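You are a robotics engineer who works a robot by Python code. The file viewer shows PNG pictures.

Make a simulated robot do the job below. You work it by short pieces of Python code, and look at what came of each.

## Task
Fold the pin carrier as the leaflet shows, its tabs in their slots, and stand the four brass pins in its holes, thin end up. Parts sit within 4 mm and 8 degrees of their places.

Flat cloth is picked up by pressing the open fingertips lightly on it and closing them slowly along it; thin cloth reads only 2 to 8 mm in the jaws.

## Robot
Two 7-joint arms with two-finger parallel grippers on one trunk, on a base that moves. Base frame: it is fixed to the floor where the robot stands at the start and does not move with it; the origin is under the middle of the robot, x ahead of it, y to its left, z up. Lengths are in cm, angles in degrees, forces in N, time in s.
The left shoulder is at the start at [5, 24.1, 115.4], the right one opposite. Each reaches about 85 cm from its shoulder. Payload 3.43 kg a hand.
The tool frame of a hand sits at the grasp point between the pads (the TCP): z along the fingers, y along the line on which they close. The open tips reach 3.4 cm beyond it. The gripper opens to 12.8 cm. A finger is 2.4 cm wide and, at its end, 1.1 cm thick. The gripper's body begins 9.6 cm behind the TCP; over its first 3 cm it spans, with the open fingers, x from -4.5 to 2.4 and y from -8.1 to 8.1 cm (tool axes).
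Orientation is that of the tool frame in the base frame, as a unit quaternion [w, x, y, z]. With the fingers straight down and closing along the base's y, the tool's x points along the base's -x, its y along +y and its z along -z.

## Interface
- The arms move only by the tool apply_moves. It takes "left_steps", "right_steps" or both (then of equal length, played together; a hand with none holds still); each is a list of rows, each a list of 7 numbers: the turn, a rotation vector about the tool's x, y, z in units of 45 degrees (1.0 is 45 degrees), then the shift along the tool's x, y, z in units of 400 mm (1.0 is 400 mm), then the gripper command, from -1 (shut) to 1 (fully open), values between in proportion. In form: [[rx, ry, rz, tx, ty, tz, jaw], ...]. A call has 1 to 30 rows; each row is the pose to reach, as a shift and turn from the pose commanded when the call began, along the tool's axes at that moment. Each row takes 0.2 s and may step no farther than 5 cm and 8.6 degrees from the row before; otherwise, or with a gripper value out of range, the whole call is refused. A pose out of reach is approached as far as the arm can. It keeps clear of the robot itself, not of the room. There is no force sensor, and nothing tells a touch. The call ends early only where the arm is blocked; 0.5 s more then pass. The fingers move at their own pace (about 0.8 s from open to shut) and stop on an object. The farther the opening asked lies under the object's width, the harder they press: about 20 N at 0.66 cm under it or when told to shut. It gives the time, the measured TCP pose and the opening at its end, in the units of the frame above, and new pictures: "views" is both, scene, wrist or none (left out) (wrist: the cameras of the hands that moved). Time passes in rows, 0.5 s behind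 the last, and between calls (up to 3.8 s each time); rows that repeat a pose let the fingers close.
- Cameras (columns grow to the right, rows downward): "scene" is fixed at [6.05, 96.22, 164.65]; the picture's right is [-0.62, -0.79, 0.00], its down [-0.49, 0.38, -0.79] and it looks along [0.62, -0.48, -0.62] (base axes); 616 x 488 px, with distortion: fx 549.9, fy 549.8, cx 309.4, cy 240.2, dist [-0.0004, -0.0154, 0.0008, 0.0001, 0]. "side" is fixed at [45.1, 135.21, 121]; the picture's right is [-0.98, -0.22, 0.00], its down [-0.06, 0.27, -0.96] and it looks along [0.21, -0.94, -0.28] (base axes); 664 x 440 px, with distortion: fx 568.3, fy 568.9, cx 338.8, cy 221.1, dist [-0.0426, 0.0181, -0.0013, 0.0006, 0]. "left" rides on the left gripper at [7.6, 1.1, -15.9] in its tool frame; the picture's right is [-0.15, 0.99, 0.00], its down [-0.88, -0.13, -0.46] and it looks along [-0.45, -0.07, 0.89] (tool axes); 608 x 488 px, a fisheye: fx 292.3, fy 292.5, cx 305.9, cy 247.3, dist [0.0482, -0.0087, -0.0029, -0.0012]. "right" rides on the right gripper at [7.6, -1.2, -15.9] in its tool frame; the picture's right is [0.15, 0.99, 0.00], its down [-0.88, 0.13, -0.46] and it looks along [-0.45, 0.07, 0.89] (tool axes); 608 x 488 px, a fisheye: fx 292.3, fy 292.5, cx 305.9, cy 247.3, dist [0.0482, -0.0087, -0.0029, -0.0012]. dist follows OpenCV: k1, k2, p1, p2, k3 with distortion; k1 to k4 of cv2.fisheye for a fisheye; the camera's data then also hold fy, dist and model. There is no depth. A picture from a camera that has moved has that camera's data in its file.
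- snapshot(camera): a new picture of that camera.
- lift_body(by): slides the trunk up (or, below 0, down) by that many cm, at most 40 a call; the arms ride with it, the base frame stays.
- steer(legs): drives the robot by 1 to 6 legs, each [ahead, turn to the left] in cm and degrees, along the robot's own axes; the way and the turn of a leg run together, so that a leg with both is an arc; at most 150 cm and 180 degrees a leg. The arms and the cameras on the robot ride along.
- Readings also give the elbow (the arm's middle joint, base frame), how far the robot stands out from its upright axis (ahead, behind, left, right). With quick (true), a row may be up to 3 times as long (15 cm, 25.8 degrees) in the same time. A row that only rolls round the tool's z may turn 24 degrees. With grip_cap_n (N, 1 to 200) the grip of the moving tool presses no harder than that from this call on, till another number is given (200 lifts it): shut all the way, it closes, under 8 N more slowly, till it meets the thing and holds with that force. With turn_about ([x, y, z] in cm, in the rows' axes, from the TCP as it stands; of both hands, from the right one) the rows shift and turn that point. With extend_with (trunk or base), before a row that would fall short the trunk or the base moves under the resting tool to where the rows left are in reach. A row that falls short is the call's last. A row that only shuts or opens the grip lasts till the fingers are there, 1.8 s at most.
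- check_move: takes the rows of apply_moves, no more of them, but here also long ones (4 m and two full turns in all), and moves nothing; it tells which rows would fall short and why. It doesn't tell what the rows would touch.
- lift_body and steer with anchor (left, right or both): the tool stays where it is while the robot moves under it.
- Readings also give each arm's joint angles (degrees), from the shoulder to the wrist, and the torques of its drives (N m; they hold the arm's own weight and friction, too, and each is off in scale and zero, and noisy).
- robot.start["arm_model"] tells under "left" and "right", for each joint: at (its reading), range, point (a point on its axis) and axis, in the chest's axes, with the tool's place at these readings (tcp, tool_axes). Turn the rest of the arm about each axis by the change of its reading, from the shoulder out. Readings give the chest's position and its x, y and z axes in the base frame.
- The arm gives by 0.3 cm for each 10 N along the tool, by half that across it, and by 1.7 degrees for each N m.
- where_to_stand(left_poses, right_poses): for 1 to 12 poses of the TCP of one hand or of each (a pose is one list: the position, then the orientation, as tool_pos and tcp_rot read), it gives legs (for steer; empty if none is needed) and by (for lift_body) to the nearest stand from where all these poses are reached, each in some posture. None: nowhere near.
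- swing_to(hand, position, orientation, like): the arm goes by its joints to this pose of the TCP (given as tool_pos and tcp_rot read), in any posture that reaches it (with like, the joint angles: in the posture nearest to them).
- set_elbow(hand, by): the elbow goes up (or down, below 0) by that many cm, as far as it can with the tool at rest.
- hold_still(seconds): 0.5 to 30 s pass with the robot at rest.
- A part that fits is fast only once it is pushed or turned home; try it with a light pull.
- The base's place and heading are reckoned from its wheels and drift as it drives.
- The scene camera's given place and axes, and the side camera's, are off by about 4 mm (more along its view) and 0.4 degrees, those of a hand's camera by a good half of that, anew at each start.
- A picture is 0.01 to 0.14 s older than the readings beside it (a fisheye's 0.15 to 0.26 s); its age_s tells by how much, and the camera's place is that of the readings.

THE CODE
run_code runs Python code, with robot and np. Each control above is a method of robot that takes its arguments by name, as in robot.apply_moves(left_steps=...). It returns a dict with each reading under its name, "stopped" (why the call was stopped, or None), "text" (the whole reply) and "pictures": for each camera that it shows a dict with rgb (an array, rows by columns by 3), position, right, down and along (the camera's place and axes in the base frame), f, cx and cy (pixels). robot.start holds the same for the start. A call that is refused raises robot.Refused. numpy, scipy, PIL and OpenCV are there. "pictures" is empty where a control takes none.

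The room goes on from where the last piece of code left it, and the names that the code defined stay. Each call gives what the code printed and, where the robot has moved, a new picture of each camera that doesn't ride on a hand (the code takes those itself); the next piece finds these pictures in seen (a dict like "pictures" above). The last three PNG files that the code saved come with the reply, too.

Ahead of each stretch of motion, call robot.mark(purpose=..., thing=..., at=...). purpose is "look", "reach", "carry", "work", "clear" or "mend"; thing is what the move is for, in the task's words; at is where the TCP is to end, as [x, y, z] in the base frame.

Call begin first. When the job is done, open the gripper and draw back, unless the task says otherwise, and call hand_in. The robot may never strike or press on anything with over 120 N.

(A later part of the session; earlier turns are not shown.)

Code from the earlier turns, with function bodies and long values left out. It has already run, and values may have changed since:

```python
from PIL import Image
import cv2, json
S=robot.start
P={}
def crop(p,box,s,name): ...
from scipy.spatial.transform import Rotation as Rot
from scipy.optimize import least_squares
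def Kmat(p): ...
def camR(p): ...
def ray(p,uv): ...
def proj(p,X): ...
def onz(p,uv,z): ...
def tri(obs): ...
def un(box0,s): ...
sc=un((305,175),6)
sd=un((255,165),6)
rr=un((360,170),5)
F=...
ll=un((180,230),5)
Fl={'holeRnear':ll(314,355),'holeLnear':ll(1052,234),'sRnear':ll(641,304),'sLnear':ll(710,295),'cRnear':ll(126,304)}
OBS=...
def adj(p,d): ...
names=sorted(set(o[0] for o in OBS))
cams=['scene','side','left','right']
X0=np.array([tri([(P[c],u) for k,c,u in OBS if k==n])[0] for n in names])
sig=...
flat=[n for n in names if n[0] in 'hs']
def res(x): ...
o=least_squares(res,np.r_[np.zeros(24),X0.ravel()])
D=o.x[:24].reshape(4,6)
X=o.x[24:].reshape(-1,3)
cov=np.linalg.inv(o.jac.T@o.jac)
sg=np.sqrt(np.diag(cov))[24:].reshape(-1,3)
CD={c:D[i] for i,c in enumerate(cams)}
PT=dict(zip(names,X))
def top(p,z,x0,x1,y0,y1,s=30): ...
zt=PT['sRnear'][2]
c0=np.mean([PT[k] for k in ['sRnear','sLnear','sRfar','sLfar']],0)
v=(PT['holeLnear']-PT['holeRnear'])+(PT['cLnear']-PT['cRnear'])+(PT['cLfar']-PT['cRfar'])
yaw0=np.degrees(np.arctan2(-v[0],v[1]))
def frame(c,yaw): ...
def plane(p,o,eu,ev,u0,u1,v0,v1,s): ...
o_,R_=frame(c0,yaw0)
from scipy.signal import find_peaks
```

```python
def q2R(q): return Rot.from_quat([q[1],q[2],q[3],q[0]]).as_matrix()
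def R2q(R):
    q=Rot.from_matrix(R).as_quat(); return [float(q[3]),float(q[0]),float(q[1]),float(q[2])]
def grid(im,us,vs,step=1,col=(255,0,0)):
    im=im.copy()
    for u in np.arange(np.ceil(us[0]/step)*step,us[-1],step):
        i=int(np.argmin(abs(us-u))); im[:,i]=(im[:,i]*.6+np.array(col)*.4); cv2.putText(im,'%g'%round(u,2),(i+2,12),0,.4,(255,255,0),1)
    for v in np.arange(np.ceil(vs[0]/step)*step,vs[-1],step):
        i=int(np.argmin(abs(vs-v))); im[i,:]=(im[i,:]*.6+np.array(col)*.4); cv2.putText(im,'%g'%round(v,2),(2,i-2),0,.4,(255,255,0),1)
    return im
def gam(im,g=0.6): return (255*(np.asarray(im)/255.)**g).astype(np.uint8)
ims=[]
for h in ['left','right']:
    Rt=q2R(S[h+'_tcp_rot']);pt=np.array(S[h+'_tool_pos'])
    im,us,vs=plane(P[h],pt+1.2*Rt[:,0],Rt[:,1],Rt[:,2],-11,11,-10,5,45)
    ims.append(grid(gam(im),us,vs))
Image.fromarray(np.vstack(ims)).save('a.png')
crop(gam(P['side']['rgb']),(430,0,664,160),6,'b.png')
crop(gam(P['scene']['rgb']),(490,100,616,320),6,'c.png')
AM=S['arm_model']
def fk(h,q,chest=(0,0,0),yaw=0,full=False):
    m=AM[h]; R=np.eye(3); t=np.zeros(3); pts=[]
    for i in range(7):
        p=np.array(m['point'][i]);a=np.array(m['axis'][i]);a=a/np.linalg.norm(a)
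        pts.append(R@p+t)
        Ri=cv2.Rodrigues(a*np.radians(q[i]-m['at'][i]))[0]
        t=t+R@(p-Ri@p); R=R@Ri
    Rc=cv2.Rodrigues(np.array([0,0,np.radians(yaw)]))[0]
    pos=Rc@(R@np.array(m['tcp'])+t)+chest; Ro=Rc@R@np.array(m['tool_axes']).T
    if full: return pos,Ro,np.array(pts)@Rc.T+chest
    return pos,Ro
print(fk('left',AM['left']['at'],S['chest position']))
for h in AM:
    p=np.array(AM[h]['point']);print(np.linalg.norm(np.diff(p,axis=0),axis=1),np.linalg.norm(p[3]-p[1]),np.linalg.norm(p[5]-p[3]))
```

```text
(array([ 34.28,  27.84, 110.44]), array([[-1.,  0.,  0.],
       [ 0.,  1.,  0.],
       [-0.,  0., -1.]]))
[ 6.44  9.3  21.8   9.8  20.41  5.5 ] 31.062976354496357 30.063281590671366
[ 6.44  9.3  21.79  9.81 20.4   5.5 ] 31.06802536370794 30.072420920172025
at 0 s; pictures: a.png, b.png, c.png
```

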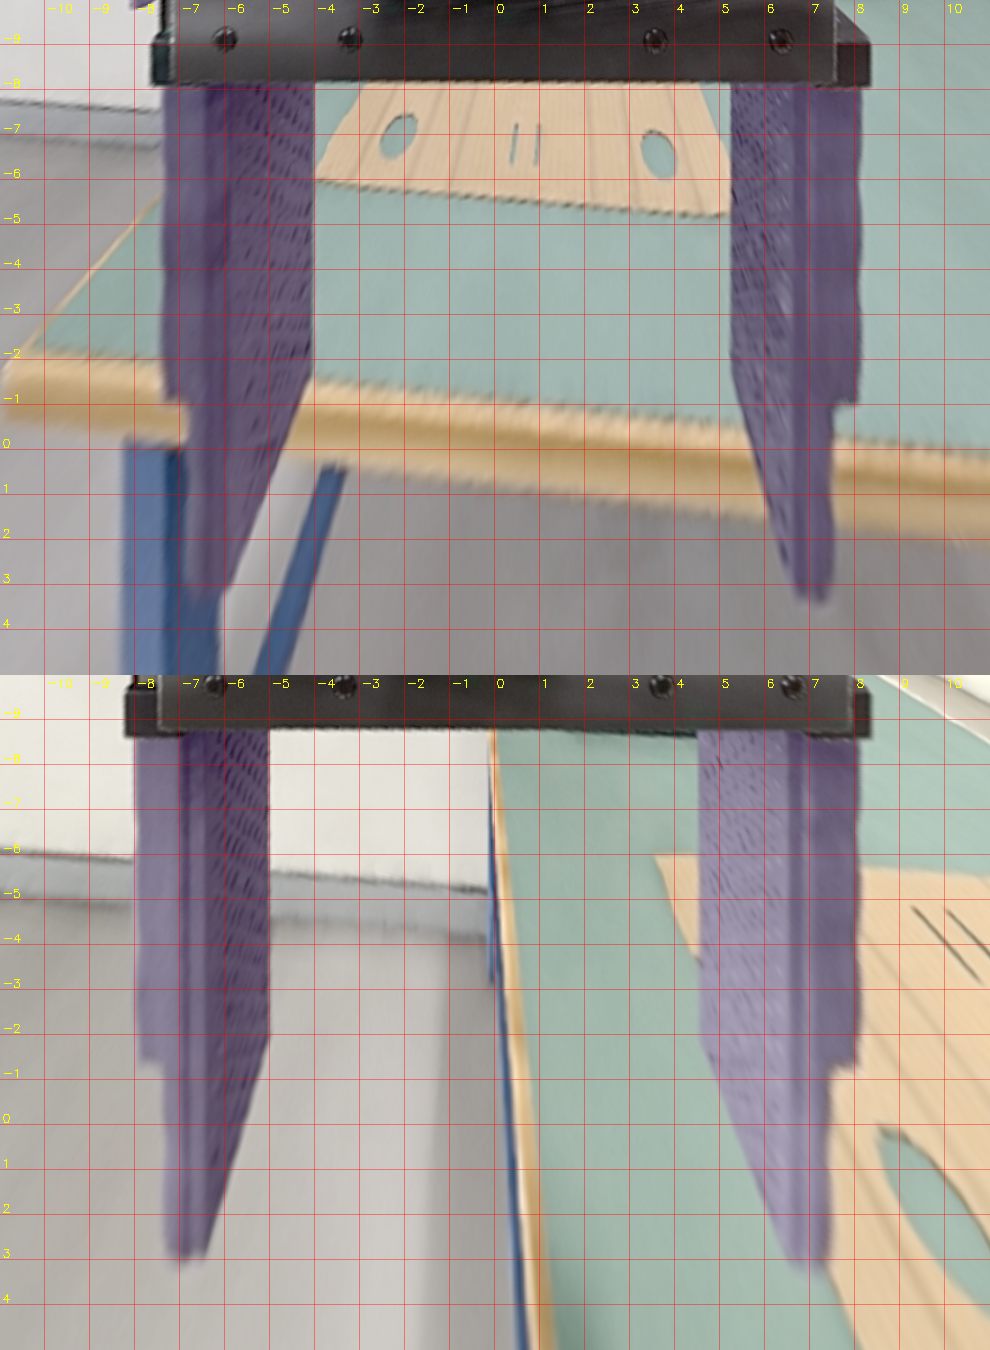

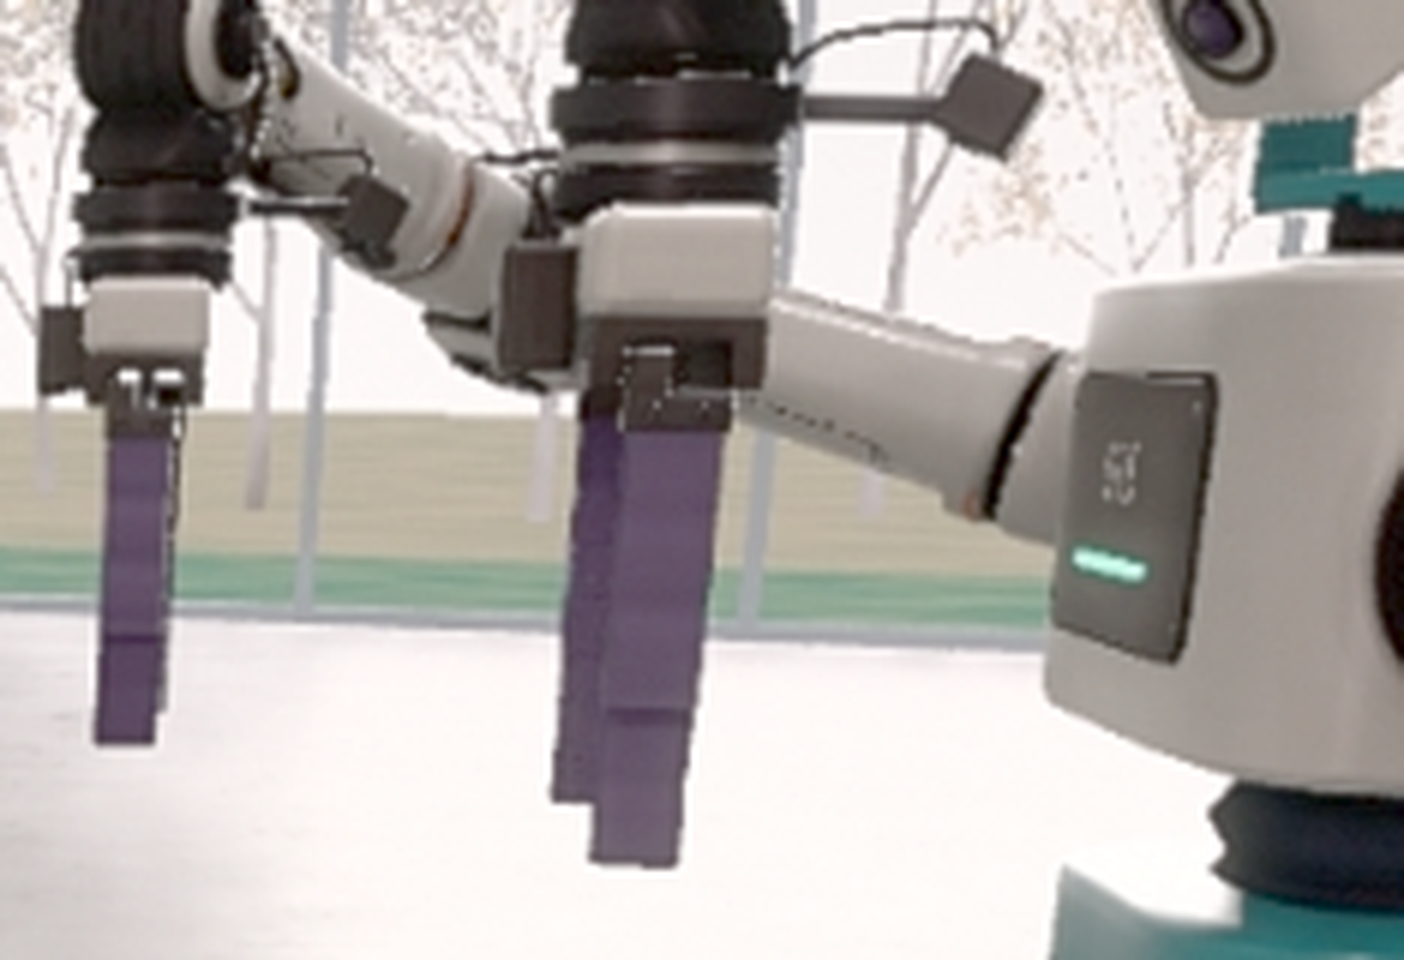

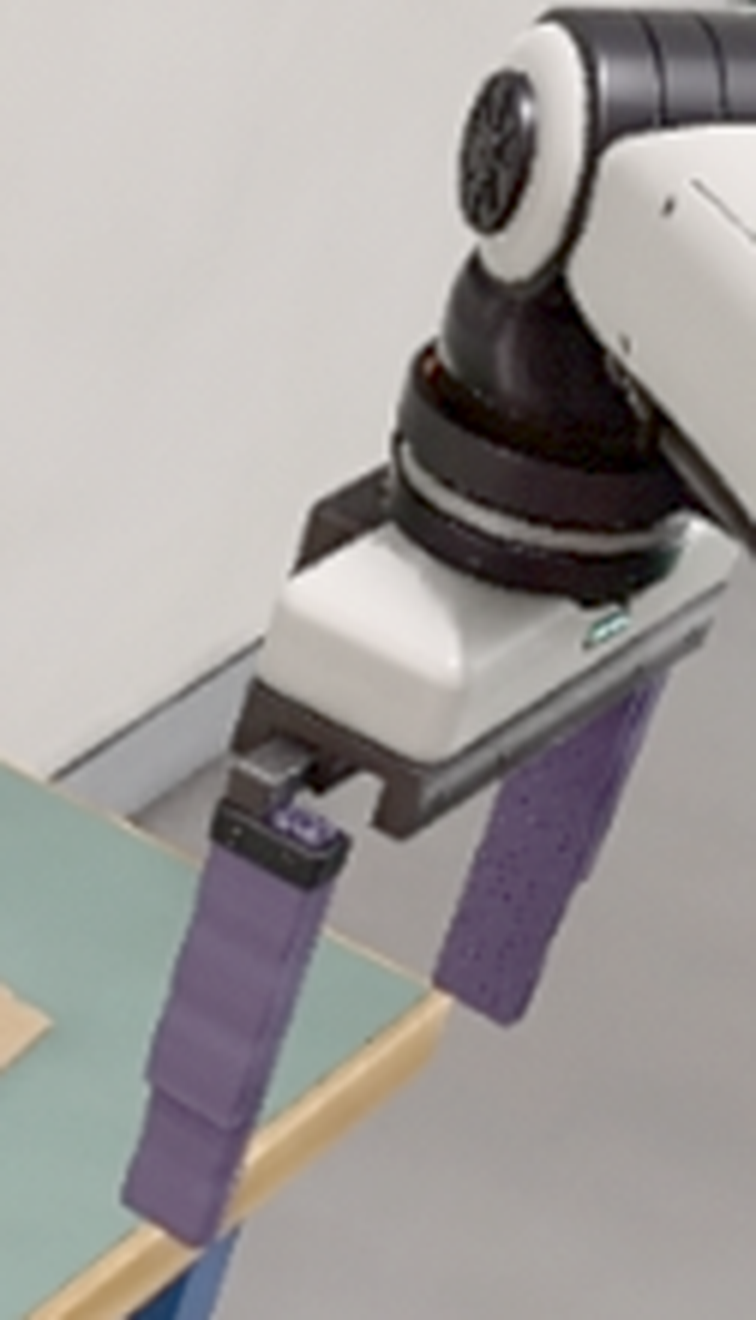

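```python
S1,LA,LB,LC,LT,TH=6.56,4.05,5.39,3.88,4.18,0.3
GS=2.05  # finger middle from crease 3
def chain(th):
    f=np.radians(np.cumsum(th)); u=np.c_[np.cos(f),np.sin(f)]
    H1=np.array([S1,0]);H2=H1+LA*u[0];H3=H2+LB*u[1]
    return H1,H2,H3,H3+LT*u[2],u[2]
def fold_pose(side,H3,phi,bx=-8.2,cam=1):
    # blank frame (origin: middle of base, mid-plane). side=-1 right wing, +1 left wing
    u=np.array([np.cos(np.radians(phi)),np.sin(np.radians(phi))]); g=H3+GS*u
    pos=np.array([bx,side*g[0],g[1]])
    z=np.array([1.,0,0]); x=-cam*np.array([0,side*u[0],u[1]]); y=np.cross(z,x)
    return pos,np.c_[x,y,z]
def fp(side,th,**k):
    return fold_pose(side,chain(th)[2],sum(th),**k)
def ik(h,pos,R,q0,elbow=None,w=0.02):
    lo,hi=np.array(AM[h]['range']).T
    def r(q):
        p,Ro,pts=fk(h,q,full=True)
        e=[p-pos,np.degrees(Rot.from_matrix(Ro@R.T).as_rotvec())*.5,(q-q0)*0.001]
        if elbow is not None: e.append((pts[3]-elbow)*w)
        return np.concatenate(e)
    o=least_squares(r,np.clip(q0,lo+1,hi-1),bounds=(lo,hi),max_nfev=60)
    return o.x,np.linalg.norm(o.fun[:6])
KEY=[(0,0,0),(15,30,18),(90,38,25),(75,75,75),(64,103,103),(96,77,97),(90,90,90)]
for k in KEY: print(k,[np.round(a,2) for a in chain(k)[1:4]],sum(k))
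off=np.array([57.5,0,-30.5])
rng=np.random.default_rng(0)
for h,side in(('right',-1),('left',1)):
  for cam in (1,-1):
    p,R=fp(side,KEY[0],cam=cam); lo,hi=np.array(AM[h]['range']).T
    el=np.array([5,side*38,-26]); sols=[]
    for t in range(10):
        q,e=ik(h,p+off,R,rng.uniform(lo,hi),el)
        if e<.3 and not any(np.abs(q-s).max()<10 for s in sols): sols.append(q)
    print(h,cam); 
    for s in sols: print('  start',s.round(0),fk(h,s,full=True)[2][3])
    p,R=fp(side,KEY[-1],cam=cam); sols=[]
    for t in range(10):
        q,e=ik(h,p+off,R,rng.uniform(lo,hi),el)
        if e<.3 and not any(np.abs(q-s).max()<10 for s in sols): sols.append(q)
    for s in sols: print('  end',s.round(0),fk(h,s,full=True)[2][3])
for uv in [(604,100),(604,130),(603,190),(630,235),(610,290),(565,340),(560,370)]:
    d=ray(P['side'],uv);print(uv,P['side']['position']+d*(5-135.21)/d[1])
```

```text
(0, 0, 0) [array([10.61,  0.  ]), array([16.,  0.]), array([20.18,  0.  ])] 0
(15, 30, 18) [array([10.47,  1.05]), array([14.28,  4.86]), array([16.18,  8.58])] 63
(90, 38, 25) [array([6.56, 4.05]), array([3.24, 8.3 ]), array([-0.48, 10.2 ])] 153
(75, 75, 75) [array([7.61, 3.91]), array([2.94, 6.61]), array([-0.02,  3.65])] 225
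(64, 103, 103) [array([8.34, 3.64]), array([3.08, 4.85]), array([3.08, 0.67])] 270
(96, 77, 97) [array([6.14, 4.03]), array([0.79, 4.68]), array([0.79, 0.5 ])] 270
(90, 90, 90) [array([6.56, 4.05]), array([1.17, 4.05]), array([ 1.17, -0.13])] 270
right 1
  start [  5.  38. -54. 112. 111.  56.   8.] [  8.42 -42.07 -25.12]
  start [ -22.  -11.   -4.  112. -164.    1. -117.] [ -4.33 -18.22 -29.04]
  start [ -22.  -11.   -4.  112. -143.    1. -139.] [ -4.33 -18.   -29.  ]
  start [-18.   9. -18. 112. -80. -20. 172.] [ -2.57 -28.28 -29.84]
  start [   4.   38.  -53.  112.  -69.  -56. -172.] [  8.12 -41.9  -25.28]
  start [ -5.  30. -40. 112. 107.  45.   3.] [  3.95 -38.6  -27.46]
  end [ 12.  10. -63. 101. -72. -64. -97.] [ 12.16 -27.99 -29.98]
  end [ 10.   9. -61. 101. 107.  62.  82.] [ 11.1  -27.4  -30.29]
right -1
  start [-22. -10.  -4. 112.  -5.  -1. -96.] [ -4.33 -18.41 -29.08]
  start [ -2.  33. -44. 112. -72. -48.   5.] [  5.35 -39.87 -26.77]
  start [ -22.  -11.   -4.  112. -164.    1.   63.] [ -4.33 -18.21 -29.04]
  end [ 11.  10. -62. 101. -72. -63.  82.] [ 11.7  -27.75 -30.12]
  end [ 11.  10. -62. 101. 108.  64. -98.] [ 11.78 -27.79 -30.1 ]
left 1
  start [   4.   38.  -53.  112.  -69.  -56. -172.] [  8.14  41.89 -25.28]
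  start [ -3.  33. -44. 112. 108.  48.   5.] [  5.27  39.8  -26.82]
  start [  6.  39. -55. 112. 112.  57.   9.] [  8.72  42.23 -24.96]
  start [ -22.  -11.   -4.  112. -164.    1. -117.] [ -4.32  18.23 -29.04]
  start [-18.   9. -18. 112. -80. -20. 172.] [ -2.53  28.35 -29.84]
  end [ 12.  11. -63. 101. -71. -65. -97.] [ 12.28  28.04 -29.94]
  end [ 11.  10. -62. 101. 108.  64.  83.] [ 11.86  27.82 -30.07]
left -1
  start [-18.   9. -18. 112. 100.  20. 172.] [ -2.55  28.3  -29.84]
  start [ -4.  31. -42. 112. -73. -46.   4.] [  4.57  39.17 -27.17]
  end [ 11.  10. -62. 101. -72. -63.  82.] [ 11.58  27.67 -30.15]
  end [  9.   9. -60. 101. 106.  62. -98.] [ 10.89  27.28 -30.34]
(604, 100) [ 17.53   5.   112.76]
(604, 130) [ 16.8   5.  106.5]
(603, 190) [15.46  5.   93.5 ]
(630, 235) [ 8.63  5.   83.66]
(610, 290) [11.12  5.   70.33]
(565, 340) [19.46  5.   56.74]
(560, 370) [19.71  5.   48.63]
at 0 s; pictures: none, as the robot has not moved
```

```python
from scipy.interpolate import PchipInterpolator
from scipy.spatial.transform import Slerp
def keypath(keys,n):
    K=np.array(keys,float); d=np.r_[0,np.cumsum(np.linalg.norm(np.diff(K,axis=0),axis=1))]
    return PchipInterpolator(d,K)(np.linspace(0,d[-1],n))
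def row(p0,R0,p,R,jaw):
    return [float(a) for a in np.r_[np.degrees(Rot.from_matrix(R0.T@R).as_rotvec())/45,R0.T@(p-p0)/40,jaw]]
def hold_pose(side,c,tilt=40,az=45,cam=1):
    # side=+1 left hand; c = middle of the two touching tip edges (blank frame)
    t,a=np.radians(tilt),np.radians(az)
    hdir=np.array([np.cos(a),-side*np.sin(a),0])
    z=hdir*np.sin(t)+np.array([0,0,-np.cos(t)]); x=cam*(hdir*np.cos(t)+np.array([0,0,np.sin(t)])); y=np.cross(z,x)
    return np.array(c)-3.4*z+1.2*cam*x,np.c_[x,y,z]
for d,dz in((54,-8),(54,-14)):
    off=np.array([d+7.5,0,-30.5-dz]); print(d,dz)
    q=np.array([0,30,-45,110,-72,-50,150.])
    for th in keypath(KEY,9):
        p,R=fp(-1,th); q,e=ik('right',p+off,R,q,np.array([8,-36,-27]))
        print('  ',th.round(0),q.round(0),round(e,2),fk('right',q,full=True)[2][3].round(0))
    for cam in(1,-1):
      for dx in (11.9,0):
        p,R=hold_pose(1,[1.25+dx,3.95,0],cam=cam); sols=[]
        lo,hi=np.array(AM['left']['range']).T
        for t in range(6):
            q,e=ik('left',p+off,R,rng.uniform(lo,hi),np.array([25,45,-8]))
            if e<.3 and not any(np.abs(q-s).max()<20 for s in sols): sols.append(q)
        print('  holdL',cam,dx,[s.round(0) for s in sols])
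      p,R=hold_pose(-1,[0,-3.9,4.2],cam=cam); sols=[]
      for t in range(6):
            q,e=ik('right',p+off,R,rng.uniform(lo,hi),np.array([25,-45,-8]))
            if e<.3 and not any(np.abs(q-s).max()<20 for s in sols): sols.append(q)
      print('  holdR',cam,[s.round(0) for s in sols])
```

```text
54 -8
   [0. 0. 0.] [  1.  27. -33. 120. -51. -44. 159.] 0.0 [  7. -37. -28.]
   [13. 29. 17.] [  8.  23. -35. 127. -41. -53.  86.] 0.0 [ 11. -35. -28.]
   [48. 34. 21.] [ 18.  14. -44. 126. -42. -65.  36.] 0.01 [ 16. -30. -28.]
   [87. 36. 24.] [ 22.   5. -53. 117. -50. -69.  -4.] 0.01 [ 18. -25. -28.]
   [87. 48. 39.] [ 22.   4. -54. 114. -53. -69. -27.] 0.01 [ 18. -25. -28.]
   [76. 72. 71.] [ 20.   6. -55. 112. -55. -66. -68.] 0.01 [ 17. -26. -29.]
   [66. 99. 99.] [  18.    9.  -55.  111.  -57.  -64. -109.] 0.01 [ 15. -28. -29.]
   [ 83.  88. 101.] [  18.    8.  -56.  109.  -58.  -64. -116.] 0.01 [ 16. -27. -29.]
   [90. 90. 90.] [  18.    7.  -57.  107.  -59.  -64. -113.] 0.01 [ 16. -26. -29.]
  holdL 1 11.9 [array([ 72.,   2., -31.,  40.,  49., -70., 153.]), array([ 74., -22.,  41.,  40., 164.,  78., -51.]), array([ 81.,  10., -65.,  40.,  80., -59., 159.]), array([ 84.,  11., -74.,  40., -93.,  56., -20.])]
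  holdL 1 0 [array([  73.,   30.,  -68.,   87., -111.,   63.,    9.]), array([  76.,   31.,  -72.,   87.,   71.,  -61., -170.])]
  holdR 1 [array([  77.,   31.,  -66.,   90.,   71.,  -68., -169.]), array([  77.,   30.,  -65.,   91., -109.,   68.,   11.])]
  holdL -1 11.9 [array([ 82.,  10., -70.,  40., -96.,  58., 159.])]
  holdL -1 0 [array([ 76.,  31., -72.,  87.,  71., -61.,  10.])]
  holdR -1 [array([ 76.,  30., -64.,  90.,  70., -69.,  11.]), array([  76.,   30.,  -64.,   90., -110.,   69., -169.])]
54 -14
   [0. 0. 0.] [  4.  25. -30. 128. -38. -49. 144.] 0.0 [  9. -36. -28.]
   [13. 29. 17.] [ 14.  20. -32. 133. -30. -61.  74.] 0.0 [ 14. -34. -28.]
   [48. 34. 21.] [ 25.  10. -41. 130. -34. -73.  26.] 0.01 [ 19. -28. -27.]
   [87. 36. 24.] [ 28.   0. -50. 120. -44. -75. -14.] 0.01 [ 21. -23. -27.]
   [87. 48. 39.] [ 27.  -0. -52. 118. -47. -74. -37.] 0.01 [ 20. -23. -27.]
   [76. 72. 71.] [ 24.   2. -53. 117. -49. -71. -79.] 0.01 [ 19. -24. -28.]
   [66. 99. 99.] [  21.    6.  -52.  117.  -50.  -68. -120.] 0.01 [ 17. -26. -28.]
   [ 83.  88. 101.] [  22.    5.  -53.  115.  -51.  -69. -127.] 0.01 [ 18. -25. -28.]
   [90. 90. 90.] [  21.    4.  -54.  114.  -53.  -68. -124.] 0.01 [ 17. -25. -28.]
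  holdL 1 11.9 [array([ 88.,  10., -69.,  39., -95.,  63., -20.]), array([111., -19., 147.,  39.,  74.,  56., -63.]), array([ 83.,   7., -52.,  39.,  69., -69., 159.])]
  holdL 1 0 [array([  78.,   28.,  -63.,   87.,   72.,  -71., -172.]), array([ 128.,   18., -140.,   86.,  138.,  -24.,  172.]), array([  81.,   29.,  -68.,   87., -106.,   68.,    9.])]
  holdR 1 [array([  82.,   28.,  -62.,   88., -106.,   75.,   11.])]
  holdL -1 11.9 [array([111., -19., 147.,  39.,  74.,  56., 117.]), array([ 86.,   9., -63.,  39.,  79., -65., -20.])]
  holdL -1 0 [array([  80.,   29.,  -67.,   87., -106.,   68., -171.]), array([ 79.,  29., -65.,  86.,  73., -70.,   9.])]
  holdR -1 [array([  82.,   28.,  -61.,   88., -106.,   75., -169.]), array([ 79.,  27., -57.,  88.,  71., -78.,  10.])]
at 0 s; pictures: none, as the robot has not moved
```

```python
def show(r,hs=('left','right')):
    print('t',r['clock'],'stopped',r['stopped'],'base',r['robot x, y, heading'],'chest',r['chest position'])
    for h in hs: print(' ',h,r[h+'_tool_pos'],r[h+'_tcp_rot'],'open',r[h+'_opening'],'q',r[h+'_joint angles'],'tau',r[h+'_joint torques'],'el',r[h+'_elbow'])
robot.mark(purpose='reach',thing='pin carrier blank',at=[19.4,51.8,98.4])
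r=robot.steer(legs=[[0,-59],[-26,0],[0,62.3]]); show(r)
r=robot.lift_body(by=-12); show(r)
print(r['text'])
LAST=r
P1={c:robot.snapshot(camera=c)['pictures'][c] for c in cams}
Image.fromarray(np.hstack([P1['left']['rgb'],P1['right']['rgb']])).save('c.png')
```

```text
t 7.3 stopped None base [-12.86, 22.71, 3.1] chest [-12.97, 22.75, 115.35]
  left [19.71, 52.2, 110.46] [0.0, -0.026, 1.0, 0.0] open 12.77 q [-13.6, 129.4, 35.2, 118.1, -48.7, 85.5, -136.5] tau [5.54, 6.55, 4.61, -3.27, -0.1, 0.04, 0.03] el [-4.18, 70.57, 134.86]
  right [37.33, 15.03, 109.12] [0.0, -0.026, 1.0, 0.001] open 12.78 q [106.4, 21.8, -82.4, 77.9, -77.5, 106.3, -121.1] tau [20.41, 0.94, 7.69, 2.01, 0.01, 0.06, 0.1] el [22.27, -9.51, 123.71]
t 9.4 stopped None base [-12.86, 22.71, 3.1] chest [-12.9, 22.79, 103.42]
  left [19.78, 52.14, 98.42] [0.0, -0.026, 1.0, 0.0] open 12.77 q [-13.6, 129.5, 35.3, 118.1, -48.7, 85.6, -136.4] tau [5.78, 5.79, 4.36, -3.01, -0.22, -0.11, 0.09] el [-4.12, 70.55, 122.82]
  right [37.27, 15.09, 97.25] [0.0, -0.026, 1.0, 0.001] open 12.78 q [106.4, 21.8, -82.3, 77.8, -77.5, 106.3, -121.2] tau [20.36, 1.02, 6.82, 1.93, -0.15, 0.01, 0.23] el [22.28, -9.56, 111.86]
clock: 9.4
left_tool_pos: [19.78, 52.14, 98.42]
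left_tcp_rot: [0.0, -0.026, 1.0, 0.0]
left_opening: 12.77
left_joint angles: [-13.6, 129.5, 35.3, 118.1, -48.7, 85.6, -136.4]
left_joint torques: [5.78, 5.79, 4.36, -3.01, -0.22, -0.11, 0.09]
left_elbow: [-4.12, 70.55, 122.82]
right_tool_pos: [37.27, 15.09, 97.25]
right_tcp_rot: [0.0, -0.026, 1.0, 0.001]
right_opening: 12.78
right_joint angles: [106.4, 21.8, -82.3, 77.8, -77.5, 106.3, -121.2]
right_joint torques: [20.36, 1.02, 6.82, 1.93, -0.15, 0.01, 0.23]
right_elbow: [22.28, -9.56, 111.86]
trunk travel left (down, up): [-20.5, 19.6]
robot x, y, heading: [-12.86, 22.71, 3.1]
stands out: [54.4, 28.0, 54.7, 40.4]
chest position: [-12.9, 22.79, 103.42]
chest axes: [[0.9986, 0.0527, 0.0], [-0.0527, 0.9986, 0.0], [0.0, 0.0, 1.0]]
at 9 s; pictures: scene, side, c.png
```

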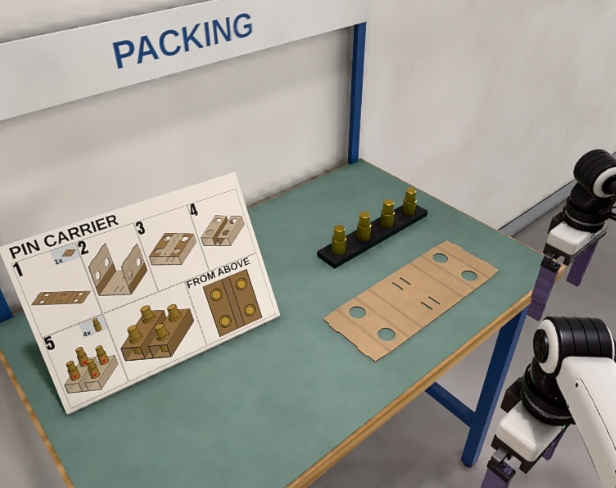

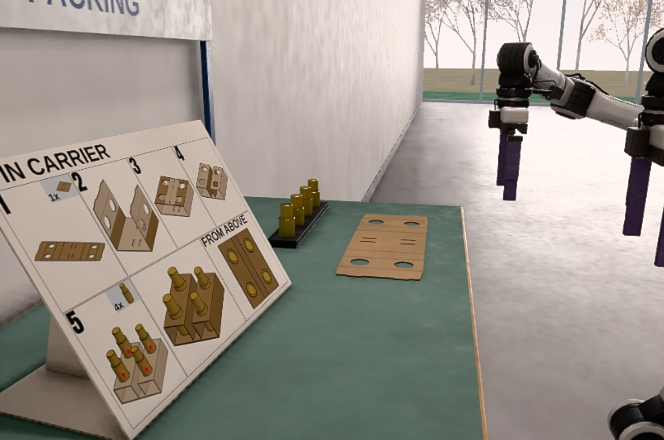

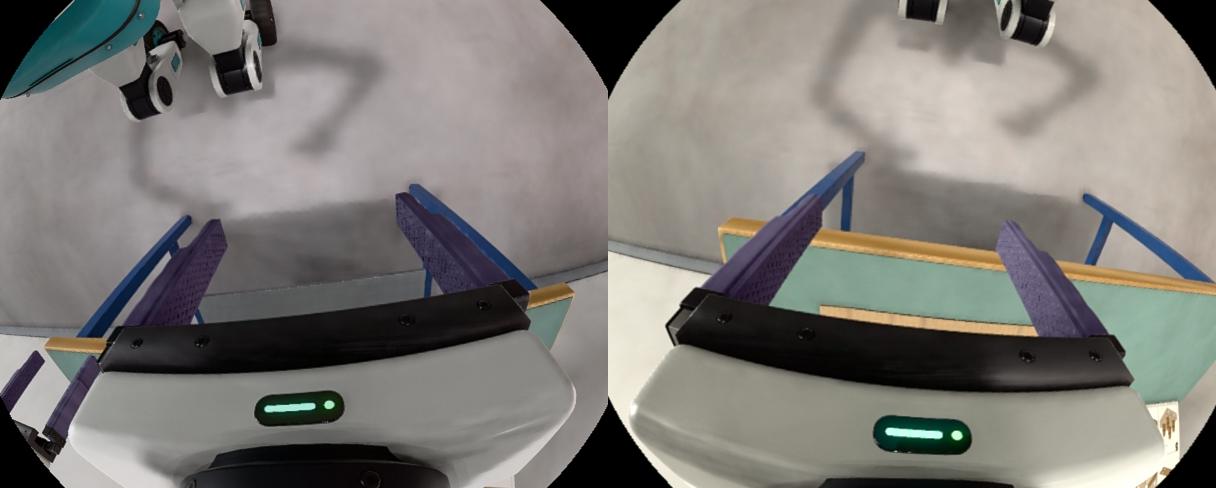

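```python
CH=np.array([-12.9,22.75,103.4]);CY=3.05
RC=Rot.from_euler('z',CY,degrees=True).as_matrix()
def ikw(h,p,R,q0,el=None): return ik(h,RC.T@(p-CH),RC.T@R,np.array(q0,float),el)
def fkw(h,q): return fk(h,q,CH,CY,True)
B0=frame([c0[0],c0[1],84.86],yaw0)      # mid-plane
DR=11.9
B1=(B0[0]-DR*B0[1][:,0],B0[1])
def W(B,pR): return B[0]+B[1]@pR[0],B[1]@pR[1]
def swingsim(h,q0,q1):
    for t in np.linspace(0,1,11):
        p,R,pts=fkw(h,np.array(q0)*(1-t)+np.array(q1)*t)
        tips=[p+R@[0,s*7.5,3.4] for s in(-1,1)]
        print('  ',p.round(0),'tips',tips[0].round(0),tips[1].round(0),'wrist',pts[5].round(0))
pR,RR=W(B1,fp(-1,(0,0,0),bx=-15))
qR,e=ikw('right',pR,RR,[4,25,-30,128,-38,-49,148],np.array([3,-38,-27]));print(pR,qR,e)
swingsim('right',LAST['right_joint angles'],qR)
pL,RL=W(B0,hold_pose(1,[1.25,3.95,5.0]))
qL,e=ikw('left',pL,RL,[88,10,-69,39,-95,63,-20],np.array([25,45,-8]));print(pL,qL,e)
swingsim('left',LAST['left_joint angles'],qL)
def lin(a,b,n,ease=True):
    s=np.arange(1,n+1)/n
    if ease: s=s*.35+.65*(s*s*(3-2*s))
    sl=Slerp([0,1],Rot.from_matrix([a[1],b[1]]))
    return [(a[0]+(b[0]-a[0])*t,sl(min(t,1)).as_matrix()) for t in s]
cur={h:(np.array(LAST[h+'_tool_pos']),q2R(LAST[h+'_tcp_rot'])) for h in('left','right')}
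print(np.degrees(Rot.from_matrix(cur['left'][1].T@RL).as_rotvec()))
rows=[row(*cur['left'],p,R,0) for p,R in lin(cur['left'],(pL,RL),25)]
r=robot.check_move(left_steps=rows);print(r['text'])
```

```text
[34.12  6.75 84.86] [ -9.67  30.21 -31.66 136.96 -50.72 -49.56 152.84] 0.0007026203189759759
   [37. 15. 97.] tips [38.  8. 94.] [37. 23. 94.] wrist [ 37.  15. 121.]
   [35. 23. 92.] tips [32. 17. 87.] [37. 31. 91.] wrist [ 37.  16. 114.]
   [32. 30. 90.] tips [25. 27. 85.] [37. 36. 89.] wrist [ 36.  16. 108.]
   [29. 35. 90.] tips [21. 36. 89.] [35. 40. 88.] wrist [ 34.  16. 103.]
   [27. 38. 93.] tips [20. 41. 96.] [33. 41. 88.] wrist [32. 15. 98.]
   [28. 37. 96.] tips [ 25.  40. 103.] [30. 41. 89.] wrist [29. 14. 94.]
   [30. 35. 98.] tips [ 33.  35. 105.] [29. 40. 92.] wrist [25. 13. 91.]
   [33. 30. 97.] tips [ 40.  28. 102.] [30. 37. 96.] wrist [22. 11. 88.]
   [36. 23. 95.] tips [43. 19. 94.] [33. 30. 98.] wrist [18.  9. 87.]
   [36. 15. 90.] tips [42. 12. 85.] [37. 19. 97.] wrist [14.  7. 85.]
   [34.  7. 85.] tips [38.  7. 77.] [38.  7. 92.] wrist [11.  5. 85.]
[60.11 31.07 93.24] [ 89.99   8.79 -65.85  39.07 -97.22  66.66 -18.18] 0.019863008464050477
   [20. 52. 98.] tips [20. 45. 95.] [19. 60. 95.] wrist [ 20.  52. 122.]
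   [ 24.  59. 101.] tips [ 28.  52. 100.] [21. 65. 96.] wrist [ 19.  63. 124.]
   [ 27.  65. 101.] tips [ 33.  60. 102.] [23. 68. 95.] wrist [ 18.  72. 122.]
   [30. 70. 99.] tips [ 38.  68. 100.] [26. 70. 92.] wrist [ 18.  79. 117.]
   [34. 72. 95.] tips [42. 72. 96.] [30. 69. 88.] wrist [ 21.  83. 111.]
   [39. 70. 90.] tips [47. 71. 91.] [35. 65. 85.] wrist [ 26.  82. 105.]
   [45. 64. 87.] tips [53. 67. 86.] [41. 58. 84.] wrist [ 32.  78. 101.]
   [51. 56. 86.] tips [58. 59. 84.] [46. 50. 84.] wrist [ 39.  71. 100.]
   [55. 47. 86.] tips [62. 50. 83.] [51. 40. 85.] wrist [ 45.  62. 102.]
   [58. 38. 89.] tips [65. 42. 86.] [54. 32. 87.] wrist [ 48.  52. 106.]
   [60. 31. 93.] tips [67. 35. 91.] [57. 24. 91.] wrist [ 49.  41. 111.]
[  46.71   19.31 -128.34]
left hand would fall short: row 16, 17, 18, 19, 20, 21, 22, 23, 24, 25 (row 16: joint 1, 2 at its end (1 is at the shoulder); short by 1.3 cm and 3.0 degrees; another posture of the arm reaches the last pose; with extend_with the robot looks for a place from which the rows are in reach)
at 9 s; pictures: scene, side
```

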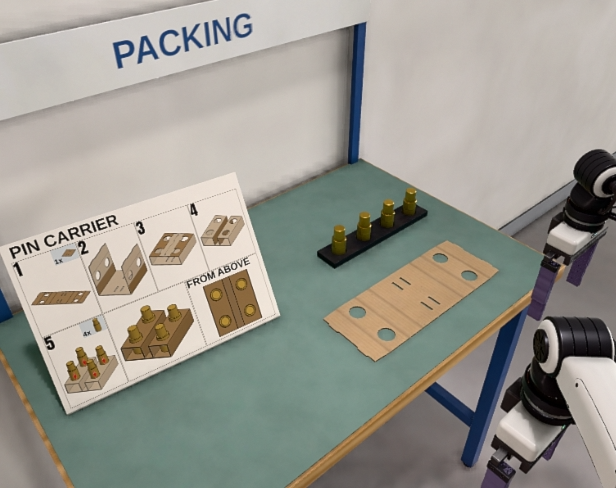

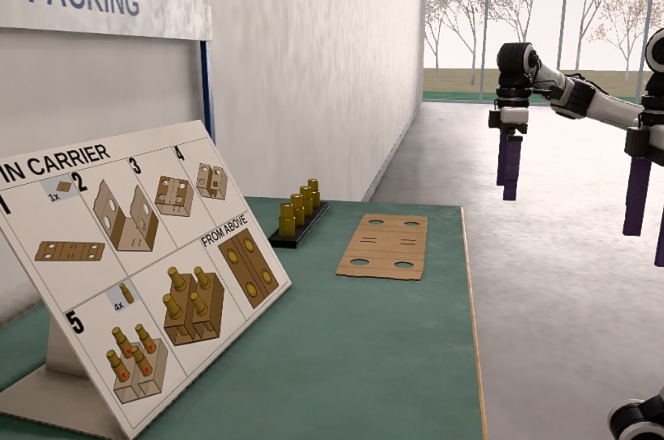

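```python
def tabdist(X):
    # distance of points to the table slab (blank frame B0: edge at bx=-16.2, top at -0.15)
    b=(np.atleast_2d(X)-B0[0])@B0[1]
    dx=np.maximum(-16.2-b[:,0],0);dz=np.maximum(np.maximum(b[:,2]+.15,-4-b[:,2]),0)
    return np.hypot(dx,dz)
def handpts(p,R,op=12.8):
    L=[[x,s*(op/2+1.1),3.4] for x in(-1.2,1.2) for s in(-1,1)]+[[x,s*8.1,z] for x in(-4.5,2.4) for s in(-1,1) for z in(-9.6,-15)]+[[10,0,-17]]
    return p+np.array(L)@R.T
def swingeval(h,q0,q1,op=12.8):
    ps=[];cl=[]
    for t in np.linspace(0,1,31):
        p,R,pts=fkw(h,np.array(q0)*(1-t)+np.array(q1)*t);ps.append(p);cl.append(tabdist(handpts(p,R,op)).min())
    ps=np.array(ps);d=ps[-1]-ps[0];t=np.clip((ps-ps[0])@d/(d@d),0,1)
    dev=np.linalg.norm(ps-ps[0]-t[:,None]*d,axis=1).max()
    return dict(dev=round(dev,1),sink=round(min(ps[0,2],ps[-1,2])-ps[:,2].min(),1),clear=round(min(cl),1),length=round(np.linalg.norm(np.diff(ps,axis=0),axis=1).sum()))
qL0=LAST['left_joint angles']
for tgt in [(38,45,104),(42,42,106),(45,40,110),(35,48,108),(50,36,108)]:
    for el in [(20,48,-5),(22,45,5),(20,42,12)]:
        q,e=ikw('left',np.array(tgt,float),RL,[90,35,-80,95,-100,60,0],np.array(el))
        print(tgt,q.round(0),round(e,2),swingeval('left',qL0,q))
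qR0=LAST['right_joint angles']
for bx,dz,th in [(-15,0,0),(-15,5,0),(-16,8,0),(-14,10,0)]:
    p,R=W(B1,fp(-1,(0,0,0),bx=bx));p=p+[0,0,dz]
    for el in [(3,-38,-27),(5,-45,-20)]:
        q,e=ikw('right',p,R,[4,25,-30,128,-38,-49,148],np.array(el))
        print(p,q.round(0),round(e,2),swingeval('right',qR0,q))
```

```text
(38, 45, 104) [ 84.  51. -46. 103. -89.  90.   6.] 0.0 {'dev': np.float64(12.4), 'sink': np.float64(0.0), 'clear': np.float64(12.6), 'length': 38}
(38, 45, 104) [102.  57. -70. 103. -79.  77.   4.] 0.0 {'dev': np.float64(11.8), 'sink': np.float64(0.0), 'clear': np.float64(12.9), 'length': 37}
(38, 45, 104) [ 133.   57. -111.  103.  -64.   61.   -1.] 0.0 {'dev': np.float64(10.3), 'sink': np.float64(0.0), 'clear': np.float64(13.1), 'length': 36}
(42, 42, 106) [ 93.  43. -54.  92. -90.  88.   5.] 0.01 {'dev': np.float64(14.2), 'sink': np.float64(0.0), 'clear': np.float64(12.6), 'length': 46}
(42, 42, 106) [107.  48. -75.  92. -79.  77.   4.] 0.0 {'dev': np.float64(13.2), 'sink': np.float64(0.0), 'clear': np.float64(12.9), 'length': 44}
(42, 42, 106) [ 128.   48. -106.   92.  -63.   62.   -2.] 0.0 {'dev': np.float64(11.4), 'sink': np.float64(0.0), 'clear': np.float64(13.2), 'length': 42}
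(45, 40, 110) [100.  35. -58.  79. -89.  89.   2.] 0.01 {'dev': np.float64(16.3), 'sink': np.float64(0.0), 'clear': np.float64(13.9), 'length': 53}
(45, 40, 110) [111.  39. -75.  79. -78.  80.   1.] 0.0 {'dev': np.float64(15.1), 'sink': np.float64(0.0), 'clear': np.float64(14.0), 'length': 51}
(45, 40, 110) [ 126.   39. -100.   79.  -63.   68.   -4.] 0.0 {'dev': np.float64(13.1), 'sink': np.float64(0.0), 'clear': np.float64(14.1), 'length': 48}
(35, 48, 108) [ 86.  52. -38. 102. -85.  98.   5.] 0.0 {'dev': np.float64(12.2), 'sink': np.float64(0.0), 'clear': np.float64(16.3), 'length': 35}
(35, 48, 108) [ 98.  59. -56. 102. -78.  89.   4.] 0.0 {'dev': np.float64(11.8), 'sink': np.float64(0.0), 'clear': np.float64(16.5), 'length': 34}
(35, 48, 108) [130.  63. -97. 102. -64.  73.  -2.] 0.0 {'dev': np.float64(10.9), 'sink': np.float64(0.0), 'clear': np.float64(16.3), 'length': 33}
(50, 36, 108) [101.  26. -64.  67. -91.  83.  -2.] 0.01 {'dev': np.float64(18.6), 'sink': np.float64(0.8), 'clear': np.float64(11.1), 'length': 62}
(50, 36, 108) [111.  29. -81.  67. -78.  74.  -3.] 0.01 {'dev': np.float64(16.9), 'sink': np.float64(0.8), 'clear': np.float64(11.2), 'length': 59}
(50, 36, 108) [ 122.   29. -102.   67.  -61.   64.   -7.] 0.01 {'dev': np.float64(14.7), 'sink': np.float64(0.8), 'clear': np.float64(11.1), 'length': 56}
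[34.12  6.75 84.86] [-10.  30. -32. 137. -51. -50. 153.] 0.0 {'dev': np.float64(25.0), 'sink': np.float64(0.0), 'clear': np.float64(2.7), 'length': 68}
[34.12  6.75 84.86] [  3.  43. -47. 137. -52. -63. 166.] 0.0 {'dev': np.float64(22.1), 'sink': np.float64(0.0), 'clear': np.float64(1.8), 'length': 59}
[34.12  6.75 89.86] [ -5.  28. -29. 144. -39. -56. 140.] 0.0 {'dev': np.float64(26.5), 'sink': np.float64(0.0), 'clear': np.float64(5.0), 'length': 74}
[34.12  6.75 89.86] [  7.  41. -43. 144. -42. -67. 155.] 0.0 {'dev': np.float64(23.1), 'sink': np.float64(0.0), 'clear': np.float64(4.6), 'length': 65}
[33.12  6.69 92.86] [ -2.  25. -31. 144. -40. -58. 137.] 2.05 {'dev': np.float64(27.6), 'sink': np.float64(0.3), 'clear': np.float64(5.5), 'length': 77}
[33.12  6.69 92.86] [ 11.  39. -44. 144. -41. -70. 152.] 2.05 {'dev': np.float64(24.0), 'sink': np.float64(0.2), 'clear': np.float64(5.4), 'length': 67}
[35.12  6.8  94.86] [  5.  23. -28. 144. -31. -62. 130.] 1.41 {'dev': np.float64(28.5), 'sink': np.float64(1.4), 'clear': np.float64(5.5), 'length': 81}
[35.12  6.8  94.86] [ 16.  37. -40. 144. -32. -72. 147.] 1.41 {'dev': np.float64(24.7), 'sink': np.float64(1.3), 'clear': np.float64(5.5), 'length': 71}
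at 9 s; pictures: none, as the robot has not moved
```

```python
res_=[]
for y in (-8,-3,2):
  for z in (90,94):
    for yaw in (0,15,30):
      for roll in (0,45):
        p=np.array([35.,y,z]); R=Rot.from_euler('z',yaw,degrees=True).as_matrix()@RR@Rot.from_euler('z',-roll,degrees=True).as_matrix()
        q,e=ikw('right',p,R,[4,35,-40,128,-38,-49,148-roll],np.array([3,-46,-20]))
        if e<.1: res_.append((p,yaw,roll,q.round(0),swingeval('right',qR0,q)))
for a in sorted(res_,key=lambda a:a[4]['length'])[:14]: print(a[0],a[1],a[2],a[3],{k:float(v) for k,v in a[4].items()})
p,R=fp(-1,(0,0,0));p2,R2=fp(-1,(10,10,10));print(np.degrees(Rot.from_matrix(R.T@R2).as_rotvec()))
```

```text
[35. -3. 94.] 30 45 [-44.  69.  31. 133. -21.   0. 134.] {'dev': 11.0, 'sink': 1.7, 'clear': 6.0, 'length': 40.0}
[35. -3. 90.] 30 45 [-32.  57.  19. 130. -69.   9. 172.] {'dev': 12.2, 'sink': 1.8, 'clear': 1.8, 'length': 41.0}
[35. -3. 94.] 30 0 [-44.  69.  31. 133. -13.   0. 172.] {'dev': 11.2, 'sink': 1.4, 'clear': 5.9, 'length': 41.0}
[35. -8. 90.] 0 45 [ 36.  91. -73. 141. -45. -60. 162.] {'dev': 10.3, 'sink': 0.4, 'clear': 0.0, 'length': 42.0}
[35. -3. 90.] 30 0 [-36.  63.  19. 130. -21.   4. 172.] {'dev': 12.3, 'sink': 0.0, 'clear': 3.5, 'length': 43.0}
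[35. -8. 94.] 30 0 [-53.  66.  43. 127. -11.  11. 172.] {'dev': 10.8, 'sink': 1.4, 'clear': 5.8, 'length': 44.0}
[35. -8. 94.] 30 45 [-35.  55.  35. 127. -62.  21. 172.] {'dev': 10.5, 'sink': 2.6, 'clear': 3.6, 'length': 44.0}
[35. -8. 90.] 30 0 [-43.  61.  30. 123. -19.  14. 172.] {'dev': 11.6, 'sink': 0.0, 'clear': 3.1, 'length': 45.0}
[35. -8. 90.] 30 45 [-27.  43.  29. 124. -69.  30. 169.] {'dev': 12.0, 'sink': 0.5, 'clear': 2.1, 'length': 47.0}
[35.  2. 90.] 15 0 [-17.  49.  -5. 142. -15. -30. 147.] {'dev': 18.4, 'sink': 0.0, 'clear': 4.0, 'length': 59.0}
[35.  2. 90.] 15 45 [-17.  49.  -5. 142. -15. -30. 102.] {'dev': 18.4, 'sink': 0.0, 'clear': 4.3, 'length': 59.0}
[35. -3. 90.] 0 0 [-18.  49.  -8. 144. -30. -46. 158.] {'dev': 18.4, 'sink': 0.0, 'clear': 3.8, 'length': 64.0}
[35. -3. 90.] 0 45 [-18.  49.  -8. 144. -30. -46. 113.] {'dev': 18.4, 'sink': 0.0, 'clear': 5.2, 'length': 64.0}
[35. -3. 90.] 15 0 [-28.  48.  11. 139.   2. -19. 135.] {'dev': 17.8, 'sink': 0.0, 'clear': 4.2, 'length': 64.0}
[  0.   0. -30.]
at 9 s; pictures: none, as the robot has not moved
```

```python
from scipy.optimize import minimize
def sw2(h,q0,q1,n=13,op=12.8):
    ps=[];cl=[]
    for t in np.linspace(0,1,n):
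        p,R,pts=fkw(h,np.array(q0)*(1-t)+np.array(q1)*t);ps.append(p);cl.append(tabdist(handpts(p,R,op)).min())
    ps=np.array(ps);d=ps[-1]-ps[0];t=np.clip((ps-ps[0])@d/(d@d),0,1)
    return np.linalg.norm(ps-ps[0]-t[:,None]*d,axis=1).max(),min(ps[0,2],ps[-1,2])-ps[:,2].min(),min(cl),np.linalg.norm(np.diff(ps,axis=0),axis=1).sum(),p,R
def cost(q):
    dev,sink,cl,L,p,R=sw2('right',qR0,q)
    ang=np.degrees(Rot.from_matrix(R.T@RR).magnitude())
    return L+np.linalg.norm(p-pR)+.1*ang+5*max(0,dev-17)+10*max(0,6-cl)+10*max(0,sink-2)+2*max(0,q[5]+35)+2*max(0,q[3]-136)+.002*np.sum((q-qR)[:5]**2)+2*max(0,q[6]-160)
o=minimize(cost,np.array([-5,45,-30,132,-45,-38,140.]),method='Nelder-Mead',options=dict(maxfev=1500,initial_simplex=np.array([-5,45,-30,132,-45,-38,140.])+np.vstack([np.zeros(7),np.eye(7)*10])))
q=o.x;print(q.round(0),o.fun);a=sw2('right',qR0,q);print(a,np.degrees(Rot.from_matrix(a[5].T@RR).as_rotvec()),fkw('right',q)[2][3]-CH)
swingsim('right',qR0,q)
qRs=q
```

```text
[ 11.  59. -41. 140. -42. -35. 160.] 70.94037068860311
(np.float64(17.00217744277374), np.float64(1.8533198788193488), np.float64(5.222830055087472), np.float64(41.08736795605119), array([34.25, 11.01, 92.33]), array([[-0.43, -0.25,  0.87],
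       [ 0.85,  0.21,  0.48],
       [-0.3 ,  0.94,  0.12]])) [ 10.94 -24.69  15.83] [ 12.37 -49.47 -16.42]
   [37. 15. 97.] tips [38.  8. 94.] [37. 23. 94.] wrist [ 37.  15. 121.]
   [36. 20. 93.] tips [33. 15. 88.] [38. 28. 91.] wrist [ 37.  14. 115.]
   [34. 25. 91.] tips [27. 23. 86.] [39. 31. 90.] wrist [ 37.  12. 110.]
   [32. 28. 91.] tips [24. 30. 89.] [39. 32. 88.] wrist [ 35.  10. 105.]
   [31. 30. 92.] tips [24. 34. 95.] [37. 32. 87.] wrist [ 33.   8. 101.]
   [31. 30. 94.] tips [ 28.  34. 100.] [34. 32. 86.] wrist [31.  7. 98.]
   [32. 28. 95.] tips [ 34.  31. 103.] [30. 32. 88.] wrist [28.  5. 95.]
   [33. 25. 96.] tips [ 39.  25. 101.] [29. 31. 92.] wrist [25.  3. 92.]
   [34. 21. 96.] tips [42. 19. 97.] [30. 28. 96.] wrist [21.  2. 91.]
   [35. 16. 94.] tips [42. 14. 91.] [32. 22. 99.] wrist [17.  1. 90.]
   [34. 11. 92.] tips [39. 11. 86.] [ 35.  14. 100.] wrist [14. -0. 89.]
at 9 s; pictures: none, as the robot has not moved
```

```python
q=np.array([9,55,-40,139,-43,-36,152.]); a=sw2('right',qR0,q,25); print(a[:5])
assert a[0]<19 and a[2]>4
CMD={}
robot.mark(purpose='reach',thing="pin carrier's right end flap",at=[float(v) for v in a[4]])
r=robot.swing_to(hand='right',position=[float(v) for v in a[4]],orientation=R2q(a[5]),like=[float(v) for v in q]); show(r)
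CMD['right']=(a[4],a[5])
tg=np.array([42,42,105.]); q,e=ikw('left',tg,RL,[90,35,-80,95,-100,60,0],np.array([22,45,0]))
print(q,sw2('left',qL0,q,25)[:4])
robot.mark(purpose='reach',thing="pin carrier's base",at=[42,42,105])
r=robot.swing_to(hand='left',position=[42,42,105],orientation=R2q(RL),like=[float(v) for v in q]); show(r)
CMD['left']=(tg,RL)
LAST=r
P2={c:robot.snapshot(camera=c)['pictures'][c] for c in ['left','right']}; R2_=r
Image.fromarray(np.hstack([P2['left']['rgb'],P2['right']['rgb']])).save('c.png')
```

```text
(np.float64(18.182876052832942), np.float64(1.4714677891972059), np.float64(4.6165783996745455), np.float64(43.76093257326686), array([34.4 , 11.42, 91.77]))
Traceback (most recent call last):
  File "code14", line 6, in <module>
    r=robot.swing_to(hand='right',position=[float(v) for v in a[4]],orientation=R2q(a[5]),like=[float(v) for v in q]); show(r)
Refused: it found no way there; nothing moved
at 9 s; pictures: scene, side
```

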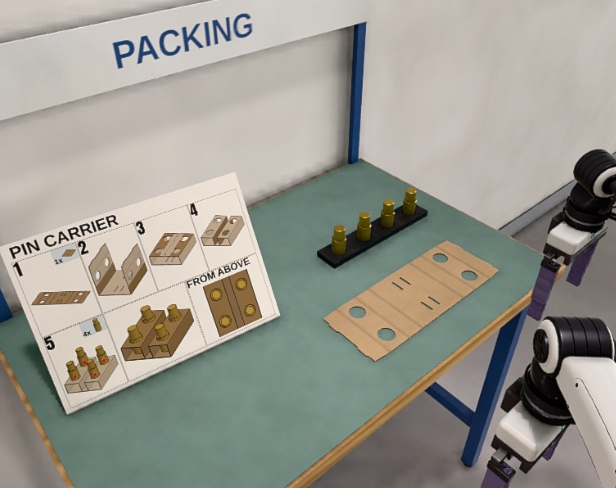

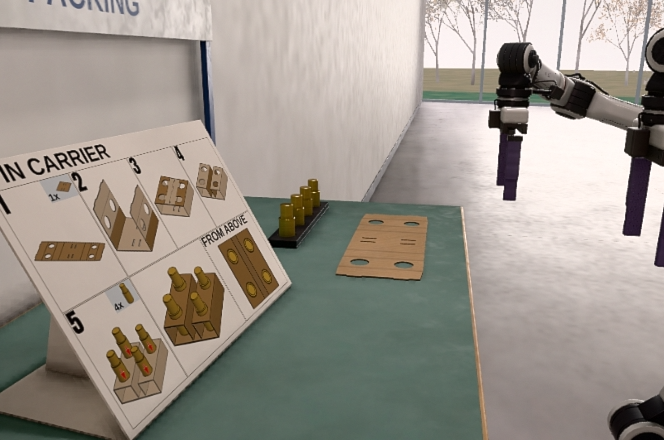

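```python
# design a joint path with via points whose TCP stays near the straight line
def jpath(Q,n):
    Q=np.array(Q);return PchipInterpolator(np.linspace(0,1,len(Q)),Q)(np.linspace(0,1,n))
def design(h,q0,q1,N=13,wp=1.0,clear=6):
    q0=np.array(q0,float);q1=np.array(q1,float);lo,hi=np.array(AM[h]['range']).T
    p0=fkw(h,q0)[0];p1=fkw(h,q1)[0]
    def r(x):
        Q=np.vstack([q0,x.reshape(-1,7),q1]);F=[fkw(h,q) for q in Q]
        ps=np.array([f[0] for f in F]);out=[(np.diff(ps,axis=0)*wp).ravel(),(np.diff(Q,axis=0)*.12).ravel(),(np.diff(Q,2,axis=0)*.1).ravel()]
        out.append([3*max(0,clear-tabdist(handpts(f[0],f[1])).min()) for f in F[1:-1]])
        return np.concatenate(out)
    x0=np.linspace(q0,q1,N)[1:-1]
    o=least_squares(r,np.clip(x0,lo+6,hi-6).ravel(),bounds=(np.tile(lo+5,N-2),np.tile(hi-5,N-2)),max_nfev=15)
    return np.vstack([q0,o.x.reshape(-1,7),q1])
qRe,e=ikw('right',pR,RR,[4,25,-30,128,-38,-49,148],np.array([2,-43,-24]));print(qRe)
Q=design('right',qR0,qRe)
for q in Q:
    p,R,pts=fkw('right',q);print(q.round(0),p.round(0),R[:,2].round(2),(pts[3]-CH).round(0))
poses=[fkw('right',q)[:2] for q in Q[1:]]
poses+=[W(B1,fp(-1,th)) for th in keypath(KEY,12)]
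r=robot.check_move(right_steps=[row(*cur['right'],p,R,0) for p,R in poses]);print(r['text'])
```

```text
[ -4.68  36.27 -37.61 136.96 -51.68 -55.45 158.81]
[ 106.   22.  -82.   78.  -78.  106. -121.] [37. 15. 97.] [ 0.  0. -1.] [ 35. -32.   9.]
[  99.   33.  -74.   86.  -74.   97. -100.] [37. 15. 97.] [-0.    0.29 -0.96] [ 34. -38.   5.]
[ 90.  43. -66.  94. -72.  86. -79.] [36. 14. 96.] [ 0.03  0.53 -0.85] [ 31. -42.   1.]
[ 80.  51. -59. 102. -70.  74. -58.] [36. 14. 96.] [ 0.09  0.7  -0.71] [ 28. -46.  -3.]
[ 69.  58. -53. 109. -68.  62. -37.] [35. 13. 95.] [ 0.17  0.81 -0.57] [ 25. -48.  -5.]
[ 57.  64. -48. 116. -67.  48. -15.] [35. 13. 95.] [ 0.27  0.86 -0.43] [ 21. -50.  -7.]
[ 45.  69. -43. 122. -67.  34.   6.] [34. 12. 94.] [ 0.37  0.88 -0.3 ] [ 17. -52.  -7.]
[ 33.  73. -40. 126. -66.  19.  29.] [34. 12. 93.] [ 0.48  0.86 -0.18] [ 15. -53.  -8.]
[ 21.  73. -38. 130. -65.   2.  53.] [34. 11. 92.] [ 0.6   0.8  -0.05] [ 13. -53.  -9.]
[ 11.  69. -37. 132. -64. -14.  77.] [34. 10. 90.] [0.73 0.68 0.06] [ 12. -52. -12.]
[  2.  62. -38. 135. -62. -30. 102.] [34.  9. 89.] [0.85 0.5  0.14] [ 10. -50. -16.]
[ -3.  49. -38. 137. -57. -44. 130.] [34.  8. 87.] [0.96 0.27 0.11] [  8. -46. -21.]
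[ -5.  36. -38. 137. -52. -55. 159.] [34.  7. 85.] [1.   0.05 0.  ] [  7. -41. -26.]
right hand would fall short: row 7, 8, 9, 10, 11, 12, 13, 14, 15, 16, 17, 18, 19, 20, 21, 22, 23, 24 (row 7: joint 4 at its end (1 is at the shoulder); short by 0.4 cm and 71.0 degrees; another posture of the arm reaches the last pose; with extend_with the robot looks for a place from which the rows are in reach)
at 9 s; pictures: scene, side
```

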